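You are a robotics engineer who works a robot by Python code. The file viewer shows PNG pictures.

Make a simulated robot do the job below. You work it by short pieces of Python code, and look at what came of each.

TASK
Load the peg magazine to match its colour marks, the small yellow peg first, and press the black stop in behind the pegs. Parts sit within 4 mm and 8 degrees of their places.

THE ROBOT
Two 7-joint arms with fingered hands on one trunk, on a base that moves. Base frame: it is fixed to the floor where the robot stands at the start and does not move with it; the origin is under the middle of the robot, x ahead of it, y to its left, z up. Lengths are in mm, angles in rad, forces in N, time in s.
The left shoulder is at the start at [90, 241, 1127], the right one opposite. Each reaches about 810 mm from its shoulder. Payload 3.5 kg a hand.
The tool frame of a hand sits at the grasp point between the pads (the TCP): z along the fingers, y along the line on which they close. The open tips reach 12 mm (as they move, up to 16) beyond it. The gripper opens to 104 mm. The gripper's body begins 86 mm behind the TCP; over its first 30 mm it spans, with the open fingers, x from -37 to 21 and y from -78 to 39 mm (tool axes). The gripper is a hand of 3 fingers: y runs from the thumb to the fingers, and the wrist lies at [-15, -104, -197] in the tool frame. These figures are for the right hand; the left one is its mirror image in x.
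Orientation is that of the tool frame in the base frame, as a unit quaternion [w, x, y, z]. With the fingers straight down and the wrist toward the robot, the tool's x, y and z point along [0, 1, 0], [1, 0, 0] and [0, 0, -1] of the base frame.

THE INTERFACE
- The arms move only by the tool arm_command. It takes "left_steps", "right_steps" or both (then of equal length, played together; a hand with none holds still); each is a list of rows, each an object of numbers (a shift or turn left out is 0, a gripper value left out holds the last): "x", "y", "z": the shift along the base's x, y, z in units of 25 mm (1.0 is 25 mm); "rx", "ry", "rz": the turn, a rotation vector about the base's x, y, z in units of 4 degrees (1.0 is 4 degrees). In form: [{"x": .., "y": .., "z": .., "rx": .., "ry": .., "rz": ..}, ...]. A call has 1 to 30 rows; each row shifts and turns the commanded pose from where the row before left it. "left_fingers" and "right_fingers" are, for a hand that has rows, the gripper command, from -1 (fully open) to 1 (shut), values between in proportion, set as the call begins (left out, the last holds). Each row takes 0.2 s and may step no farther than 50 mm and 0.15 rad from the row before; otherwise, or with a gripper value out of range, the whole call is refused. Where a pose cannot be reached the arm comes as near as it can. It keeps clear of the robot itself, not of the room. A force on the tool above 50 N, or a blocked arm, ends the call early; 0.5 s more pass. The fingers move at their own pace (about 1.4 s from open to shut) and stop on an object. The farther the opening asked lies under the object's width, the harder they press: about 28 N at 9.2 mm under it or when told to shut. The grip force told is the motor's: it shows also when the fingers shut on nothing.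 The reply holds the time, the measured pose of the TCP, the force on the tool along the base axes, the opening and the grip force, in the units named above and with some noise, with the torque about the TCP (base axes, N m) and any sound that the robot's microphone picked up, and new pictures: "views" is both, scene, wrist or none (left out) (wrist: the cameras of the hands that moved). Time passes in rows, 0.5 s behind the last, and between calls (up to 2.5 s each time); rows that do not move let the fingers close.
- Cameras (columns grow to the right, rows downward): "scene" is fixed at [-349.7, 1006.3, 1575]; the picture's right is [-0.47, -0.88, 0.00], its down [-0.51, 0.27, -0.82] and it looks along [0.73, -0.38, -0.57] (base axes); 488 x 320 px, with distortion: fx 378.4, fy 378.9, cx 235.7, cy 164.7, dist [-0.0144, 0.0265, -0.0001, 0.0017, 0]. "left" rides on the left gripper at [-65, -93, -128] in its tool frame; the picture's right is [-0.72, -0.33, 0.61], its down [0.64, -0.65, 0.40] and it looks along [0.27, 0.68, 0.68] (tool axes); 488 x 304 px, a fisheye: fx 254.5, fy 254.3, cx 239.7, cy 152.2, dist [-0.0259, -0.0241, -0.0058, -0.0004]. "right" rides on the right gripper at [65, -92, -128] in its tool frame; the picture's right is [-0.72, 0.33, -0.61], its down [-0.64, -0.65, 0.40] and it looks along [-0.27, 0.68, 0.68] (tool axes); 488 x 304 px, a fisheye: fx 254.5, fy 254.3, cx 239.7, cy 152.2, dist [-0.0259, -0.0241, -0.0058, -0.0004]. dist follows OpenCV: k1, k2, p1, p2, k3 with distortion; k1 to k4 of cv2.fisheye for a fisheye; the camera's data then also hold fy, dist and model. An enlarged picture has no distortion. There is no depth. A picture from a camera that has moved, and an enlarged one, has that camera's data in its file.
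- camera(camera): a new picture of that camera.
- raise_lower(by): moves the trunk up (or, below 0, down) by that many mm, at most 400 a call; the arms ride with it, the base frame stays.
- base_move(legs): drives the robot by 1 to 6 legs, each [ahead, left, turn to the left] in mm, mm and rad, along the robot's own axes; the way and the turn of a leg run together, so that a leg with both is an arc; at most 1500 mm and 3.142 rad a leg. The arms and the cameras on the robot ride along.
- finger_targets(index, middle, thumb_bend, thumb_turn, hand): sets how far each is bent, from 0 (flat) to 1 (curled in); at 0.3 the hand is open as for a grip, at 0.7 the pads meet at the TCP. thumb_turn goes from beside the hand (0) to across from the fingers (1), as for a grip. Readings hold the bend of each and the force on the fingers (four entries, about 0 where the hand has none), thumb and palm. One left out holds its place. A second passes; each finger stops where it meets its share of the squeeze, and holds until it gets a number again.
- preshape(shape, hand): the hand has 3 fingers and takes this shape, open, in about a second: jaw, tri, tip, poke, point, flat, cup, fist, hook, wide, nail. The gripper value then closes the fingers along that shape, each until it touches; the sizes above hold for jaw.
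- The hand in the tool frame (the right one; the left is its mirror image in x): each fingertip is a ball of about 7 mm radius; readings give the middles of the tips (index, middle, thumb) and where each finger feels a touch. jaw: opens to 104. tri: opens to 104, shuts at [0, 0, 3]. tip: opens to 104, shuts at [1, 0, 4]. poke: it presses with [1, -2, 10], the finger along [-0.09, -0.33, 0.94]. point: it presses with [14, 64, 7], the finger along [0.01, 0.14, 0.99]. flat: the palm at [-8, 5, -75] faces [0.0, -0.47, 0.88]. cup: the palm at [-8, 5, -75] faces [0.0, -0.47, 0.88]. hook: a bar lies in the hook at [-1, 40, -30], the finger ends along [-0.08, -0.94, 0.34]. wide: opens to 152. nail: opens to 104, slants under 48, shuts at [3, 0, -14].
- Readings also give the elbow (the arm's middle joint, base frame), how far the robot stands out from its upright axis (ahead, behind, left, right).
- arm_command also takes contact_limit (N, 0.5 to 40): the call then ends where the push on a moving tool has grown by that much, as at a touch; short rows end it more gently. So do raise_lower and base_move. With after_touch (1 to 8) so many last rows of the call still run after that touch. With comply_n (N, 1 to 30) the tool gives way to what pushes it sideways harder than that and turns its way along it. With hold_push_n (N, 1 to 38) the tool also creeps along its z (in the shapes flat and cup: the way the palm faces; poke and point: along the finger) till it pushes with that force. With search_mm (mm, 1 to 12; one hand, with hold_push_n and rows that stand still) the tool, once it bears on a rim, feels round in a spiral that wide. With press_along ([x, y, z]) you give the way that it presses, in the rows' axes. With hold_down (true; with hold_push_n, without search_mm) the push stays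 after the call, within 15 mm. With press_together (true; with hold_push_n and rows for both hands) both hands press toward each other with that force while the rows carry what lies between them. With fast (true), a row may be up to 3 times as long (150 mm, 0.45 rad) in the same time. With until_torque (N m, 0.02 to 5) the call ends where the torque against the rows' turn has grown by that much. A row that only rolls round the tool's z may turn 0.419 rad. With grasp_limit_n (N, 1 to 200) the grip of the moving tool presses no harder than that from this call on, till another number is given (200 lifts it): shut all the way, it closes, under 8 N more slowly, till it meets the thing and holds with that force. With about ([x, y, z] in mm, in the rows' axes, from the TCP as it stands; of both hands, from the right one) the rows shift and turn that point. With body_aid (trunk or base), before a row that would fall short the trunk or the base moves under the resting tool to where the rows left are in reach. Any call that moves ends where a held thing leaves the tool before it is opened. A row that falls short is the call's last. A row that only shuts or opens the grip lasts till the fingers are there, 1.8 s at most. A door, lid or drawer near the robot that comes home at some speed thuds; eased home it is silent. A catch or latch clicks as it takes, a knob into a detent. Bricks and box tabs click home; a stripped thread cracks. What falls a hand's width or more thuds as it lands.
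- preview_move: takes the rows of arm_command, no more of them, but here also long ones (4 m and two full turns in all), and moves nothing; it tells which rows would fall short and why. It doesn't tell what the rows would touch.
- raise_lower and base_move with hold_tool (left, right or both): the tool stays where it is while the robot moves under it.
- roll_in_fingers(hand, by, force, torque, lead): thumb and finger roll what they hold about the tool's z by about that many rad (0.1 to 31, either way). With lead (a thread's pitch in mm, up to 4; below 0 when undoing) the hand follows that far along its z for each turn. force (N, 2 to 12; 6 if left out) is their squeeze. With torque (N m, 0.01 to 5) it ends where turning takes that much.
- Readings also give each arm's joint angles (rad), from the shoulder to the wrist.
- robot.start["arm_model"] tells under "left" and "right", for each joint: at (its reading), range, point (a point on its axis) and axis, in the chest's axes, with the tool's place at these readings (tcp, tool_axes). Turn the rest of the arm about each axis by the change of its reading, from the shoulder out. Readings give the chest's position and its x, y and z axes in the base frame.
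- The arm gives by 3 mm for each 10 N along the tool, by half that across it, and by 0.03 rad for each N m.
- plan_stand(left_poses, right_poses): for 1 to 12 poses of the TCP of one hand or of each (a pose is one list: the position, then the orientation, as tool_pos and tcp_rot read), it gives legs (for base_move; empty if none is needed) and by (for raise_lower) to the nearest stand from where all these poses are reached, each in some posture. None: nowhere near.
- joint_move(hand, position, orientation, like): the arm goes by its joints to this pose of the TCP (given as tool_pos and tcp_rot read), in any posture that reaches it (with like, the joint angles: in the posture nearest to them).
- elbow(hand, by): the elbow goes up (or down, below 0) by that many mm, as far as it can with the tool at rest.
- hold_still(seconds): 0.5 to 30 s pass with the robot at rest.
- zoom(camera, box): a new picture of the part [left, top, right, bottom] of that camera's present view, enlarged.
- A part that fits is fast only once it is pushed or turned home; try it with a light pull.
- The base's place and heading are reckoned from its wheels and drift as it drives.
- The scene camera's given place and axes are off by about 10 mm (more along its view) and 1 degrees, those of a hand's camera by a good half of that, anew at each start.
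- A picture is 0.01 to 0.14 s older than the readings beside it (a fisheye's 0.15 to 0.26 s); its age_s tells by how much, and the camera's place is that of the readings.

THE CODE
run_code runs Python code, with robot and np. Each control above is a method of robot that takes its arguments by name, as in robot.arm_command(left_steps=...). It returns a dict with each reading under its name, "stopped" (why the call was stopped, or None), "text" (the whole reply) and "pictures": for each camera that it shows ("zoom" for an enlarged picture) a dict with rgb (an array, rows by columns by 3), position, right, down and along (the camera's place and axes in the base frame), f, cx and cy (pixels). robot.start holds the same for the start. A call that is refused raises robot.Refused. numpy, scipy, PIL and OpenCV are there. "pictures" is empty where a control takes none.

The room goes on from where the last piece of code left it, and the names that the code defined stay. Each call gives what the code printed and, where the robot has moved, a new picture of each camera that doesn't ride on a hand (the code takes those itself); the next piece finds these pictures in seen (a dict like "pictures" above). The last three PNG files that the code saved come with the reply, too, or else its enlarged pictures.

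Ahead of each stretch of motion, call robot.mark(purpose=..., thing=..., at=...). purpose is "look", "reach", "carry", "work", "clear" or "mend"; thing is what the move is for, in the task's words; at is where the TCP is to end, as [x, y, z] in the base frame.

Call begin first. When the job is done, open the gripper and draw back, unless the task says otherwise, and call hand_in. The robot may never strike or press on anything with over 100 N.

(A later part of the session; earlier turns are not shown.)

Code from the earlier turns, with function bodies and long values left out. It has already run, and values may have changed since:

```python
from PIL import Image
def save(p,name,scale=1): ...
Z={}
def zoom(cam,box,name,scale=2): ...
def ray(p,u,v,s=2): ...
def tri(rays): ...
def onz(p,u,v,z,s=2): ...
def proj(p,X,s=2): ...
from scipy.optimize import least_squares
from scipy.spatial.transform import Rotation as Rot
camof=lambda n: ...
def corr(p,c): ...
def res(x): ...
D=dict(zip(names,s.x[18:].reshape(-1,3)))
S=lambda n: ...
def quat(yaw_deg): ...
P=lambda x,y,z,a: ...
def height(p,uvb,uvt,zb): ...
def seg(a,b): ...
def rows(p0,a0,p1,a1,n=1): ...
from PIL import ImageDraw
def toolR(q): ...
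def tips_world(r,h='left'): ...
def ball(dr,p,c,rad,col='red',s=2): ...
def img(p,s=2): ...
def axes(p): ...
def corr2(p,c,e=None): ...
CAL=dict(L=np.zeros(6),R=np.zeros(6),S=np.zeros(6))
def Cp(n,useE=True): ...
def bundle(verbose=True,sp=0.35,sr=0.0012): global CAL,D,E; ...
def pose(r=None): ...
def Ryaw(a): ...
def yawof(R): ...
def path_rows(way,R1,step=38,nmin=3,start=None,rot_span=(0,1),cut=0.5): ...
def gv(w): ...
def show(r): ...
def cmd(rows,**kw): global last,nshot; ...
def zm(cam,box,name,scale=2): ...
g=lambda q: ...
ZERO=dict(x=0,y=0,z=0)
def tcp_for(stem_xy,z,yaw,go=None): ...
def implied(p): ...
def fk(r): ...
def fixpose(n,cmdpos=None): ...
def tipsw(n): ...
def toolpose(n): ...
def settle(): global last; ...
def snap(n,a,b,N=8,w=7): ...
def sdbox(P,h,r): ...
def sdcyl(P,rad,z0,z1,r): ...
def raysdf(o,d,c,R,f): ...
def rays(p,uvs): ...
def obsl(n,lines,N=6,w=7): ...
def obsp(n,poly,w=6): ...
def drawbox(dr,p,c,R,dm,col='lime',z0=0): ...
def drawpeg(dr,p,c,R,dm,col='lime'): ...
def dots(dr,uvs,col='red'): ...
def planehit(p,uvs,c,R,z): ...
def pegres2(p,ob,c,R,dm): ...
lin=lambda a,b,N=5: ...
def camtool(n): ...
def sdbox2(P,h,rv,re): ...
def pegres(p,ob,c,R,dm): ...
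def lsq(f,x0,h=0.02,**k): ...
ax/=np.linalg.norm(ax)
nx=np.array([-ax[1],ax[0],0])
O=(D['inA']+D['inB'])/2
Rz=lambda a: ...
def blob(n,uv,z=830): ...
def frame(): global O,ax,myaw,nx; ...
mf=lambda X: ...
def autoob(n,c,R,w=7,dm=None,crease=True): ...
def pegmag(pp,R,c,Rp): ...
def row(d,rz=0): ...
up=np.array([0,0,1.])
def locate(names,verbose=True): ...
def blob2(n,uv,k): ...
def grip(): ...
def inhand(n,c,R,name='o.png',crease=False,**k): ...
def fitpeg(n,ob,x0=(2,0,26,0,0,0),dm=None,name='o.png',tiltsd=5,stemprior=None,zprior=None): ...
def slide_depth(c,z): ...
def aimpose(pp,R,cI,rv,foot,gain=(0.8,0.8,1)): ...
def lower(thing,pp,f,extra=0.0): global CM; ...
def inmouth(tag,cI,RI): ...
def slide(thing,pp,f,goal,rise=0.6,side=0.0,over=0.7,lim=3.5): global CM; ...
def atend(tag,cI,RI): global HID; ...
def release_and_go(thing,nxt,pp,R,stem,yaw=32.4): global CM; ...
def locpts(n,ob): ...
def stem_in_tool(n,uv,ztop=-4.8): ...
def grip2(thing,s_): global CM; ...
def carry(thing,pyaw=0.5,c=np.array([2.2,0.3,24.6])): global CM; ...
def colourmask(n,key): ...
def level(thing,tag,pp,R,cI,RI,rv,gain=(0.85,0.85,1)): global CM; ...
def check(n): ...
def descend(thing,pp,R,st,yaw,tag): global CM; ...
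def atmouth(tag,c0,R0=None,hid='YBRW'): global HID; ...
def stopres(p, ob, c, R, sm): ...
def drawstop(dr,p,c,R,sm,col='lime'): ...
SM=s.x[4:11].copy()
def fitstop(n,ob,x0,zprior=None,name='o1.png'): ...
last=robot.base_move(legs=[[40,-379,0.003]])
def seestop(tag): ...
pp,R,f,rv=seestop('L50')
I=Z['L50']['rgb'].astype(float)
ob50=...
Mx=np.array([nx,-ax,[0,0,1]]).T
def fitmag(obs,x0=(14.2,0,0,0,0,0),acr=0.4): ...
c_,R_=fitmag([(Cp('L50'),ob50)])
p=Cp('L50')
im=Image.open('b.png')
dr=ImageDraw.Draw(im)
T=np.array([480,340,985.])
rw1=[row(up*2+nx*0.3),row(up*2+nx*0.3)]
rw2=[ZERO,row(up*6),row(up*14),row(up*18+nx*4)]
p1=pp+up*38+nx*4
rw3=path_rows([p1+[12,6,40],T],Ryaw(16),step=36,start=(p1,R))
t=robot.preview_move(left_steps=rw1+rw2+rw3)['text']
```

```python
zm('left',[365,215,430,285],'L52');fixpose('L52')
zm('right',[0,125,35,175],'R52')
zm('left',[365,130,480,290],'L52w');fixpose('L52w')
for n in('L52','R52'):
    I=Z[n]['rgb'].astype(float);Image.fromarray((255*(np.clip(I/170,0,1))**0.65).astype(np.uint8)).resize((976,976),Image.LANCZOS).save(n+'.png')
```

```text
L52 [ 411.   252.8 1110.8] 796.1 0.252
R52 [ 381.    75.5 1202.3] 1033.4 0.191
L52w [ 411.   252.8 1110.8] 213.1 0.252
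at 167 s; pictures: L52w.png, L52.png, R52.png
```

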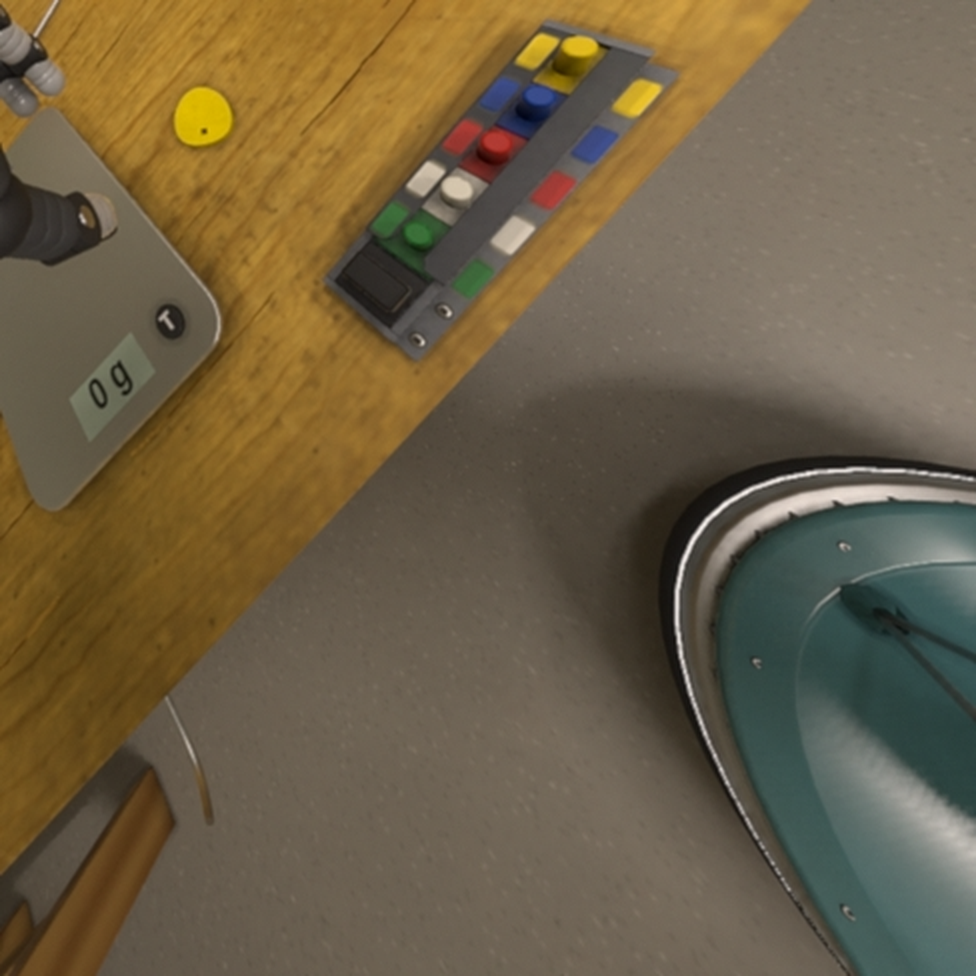

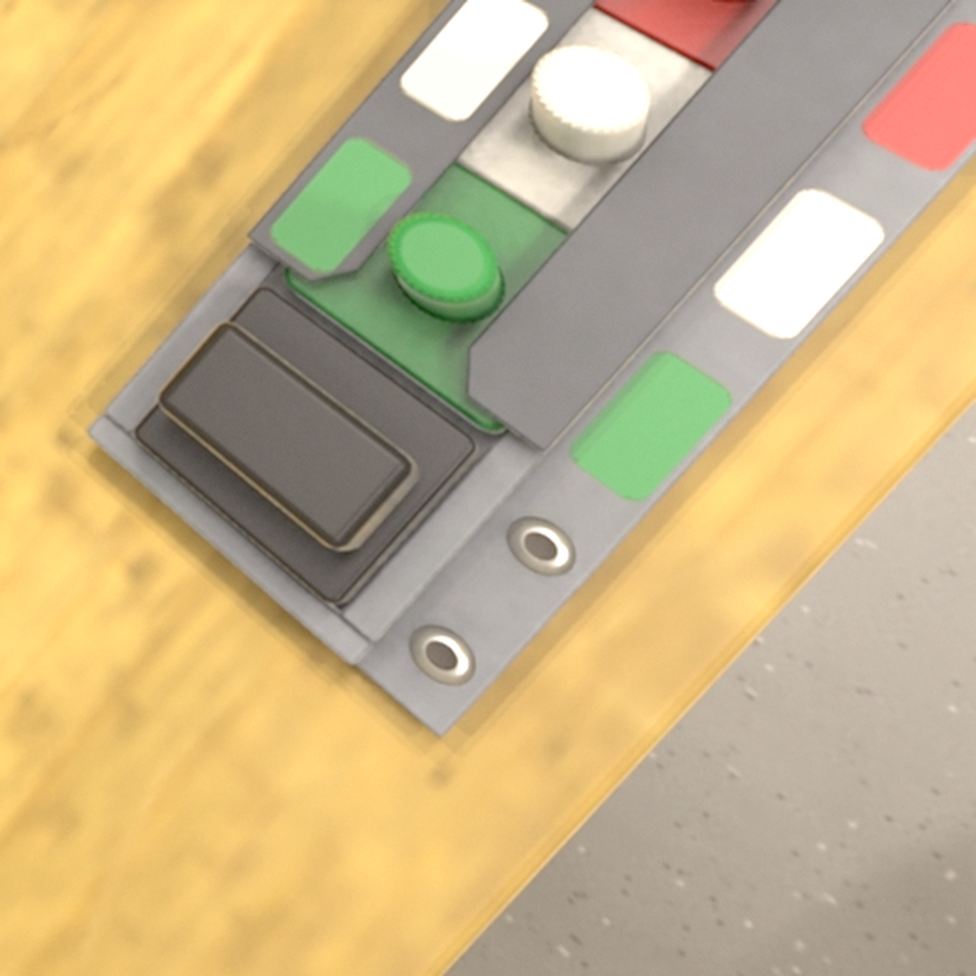

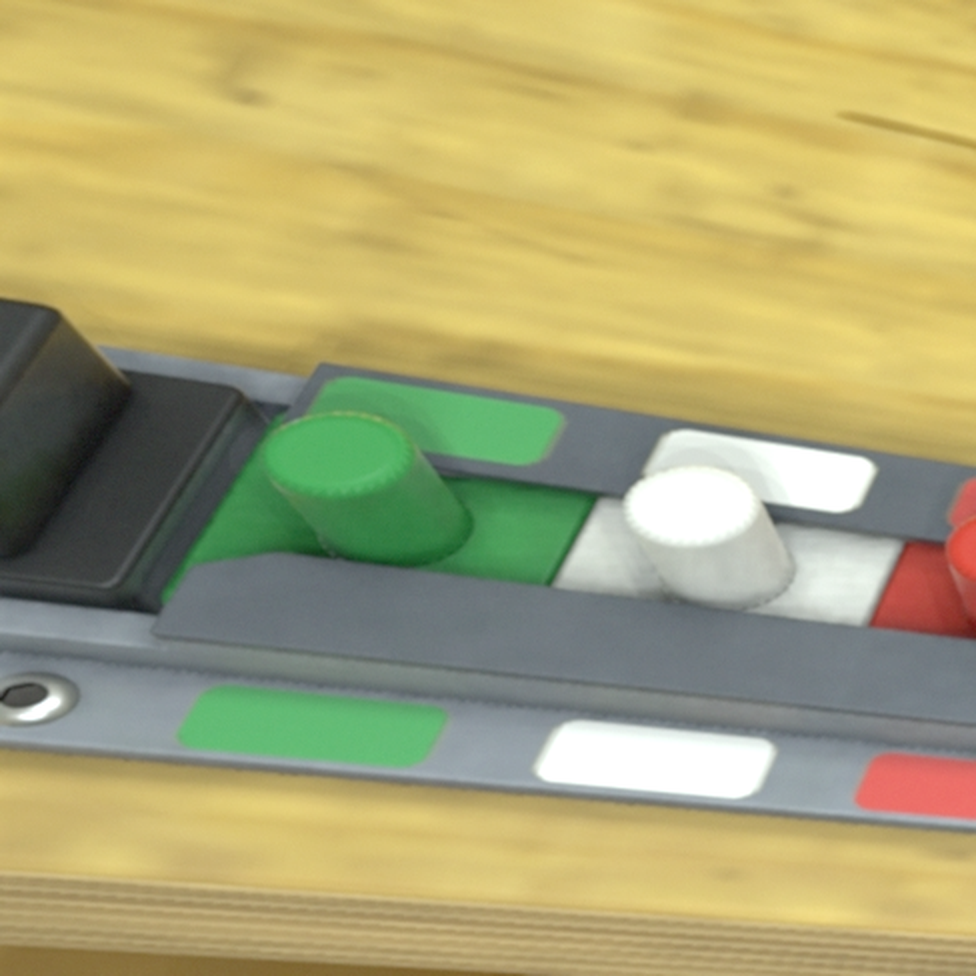

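```python
def loc(n,ob,cam):
    def f(e): return np.concatenate([(proj(corr2(Z[n],CAL[cam],e),D[k])-o)/1.5 for k,o in ob.items()]+[e[:3]/1.5,e[3:]/0.003])
    s=least_squares(f,np.zeros(6),x_scale=[1,1,1,.002,.002,.002]);print(n,np.round(s.fun[:-6]*1.5,1));return corr2(Z[n],CAL[cam],s.x),s.x
pl,eL=loc('L52',dict(Glow=blob('L52',(652,425)),Wlow=blob('L52',(800,264)),Gtop=blob('L52',(342,206)),scr1=(541,544),scr2=(441,654),lipA=(249,238),lipB=(540,448)),'L')
pr,_=loc('R52',dict(Glow=blob('R52',(313,726)),Wlow=blob('R52',(655,759)),scr1=(22,693),lipA=(322,362),lipB=(152,634)),'R')
for nme,a,b in(('foot corner far',(264,287),(236,388)),('foot corner near',(475,447),(115,588)),('knob corner far',(227,323),(56,309)),('green top',(444,258),(340,453)),('white top',(589,89),(691,505))):
    X,e=tri([ray(pl,*a),ray(pr,*b)]);print(nme,mf(X),e)
pw=corr2(Z['L52w'],CAL['L'],eL)
for k,uv in dict(Y=(580,46),B=(539,97),R=(495,143),W=(456,188),G=(418,234)).items(): print(k,mf(onz(pw,*uv,O[2]+29.4))[:2],'mark',mf(D[k+'low'])[0])
print('stop foot top should be at',SM[2],'knob top',SM[5])
```

```text
L52 [-1.8 -1.6 -0.8  0.3 -0.6  0.8 -0.9  0.7  0.7  0.2 -0.4 -2.1  3.7  1.5]
R52 [ 0.7 -1.9 -0.2  0.3  0.7  2.2 -0.5  0.8 -0.8 -1.5]
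foot corner far [26.65 12.55 12.22] [0.0, 0.0]
foot corner near [ 26.5  -12.22  10.71] [0.2, 0.2]
knob corner far [19.98 10.6  30.99] [0.1, 0.1]
green top [41.89 -0.28 29.39] [0.1, 0.1]
white top [67.69 -0.17 29.25] [0.1, 0.1]
Y [146.25   0.39] mark 145.69063709546657
B [119.22  -0.55] mark 119.48490460360534
R [93.15  0.29] mark 93.37984725840275
W [67.79  0.13] mark 67.29610802263225
G [41.79 -0.5 ] mark 41.2652603940275
stop foot top should be at 12.399582890568427 knob top 31.930819968907432
at 167 s; pictures: none, as the robot has not moved
```

Request:
hand_in()

```text
Handed in.
```

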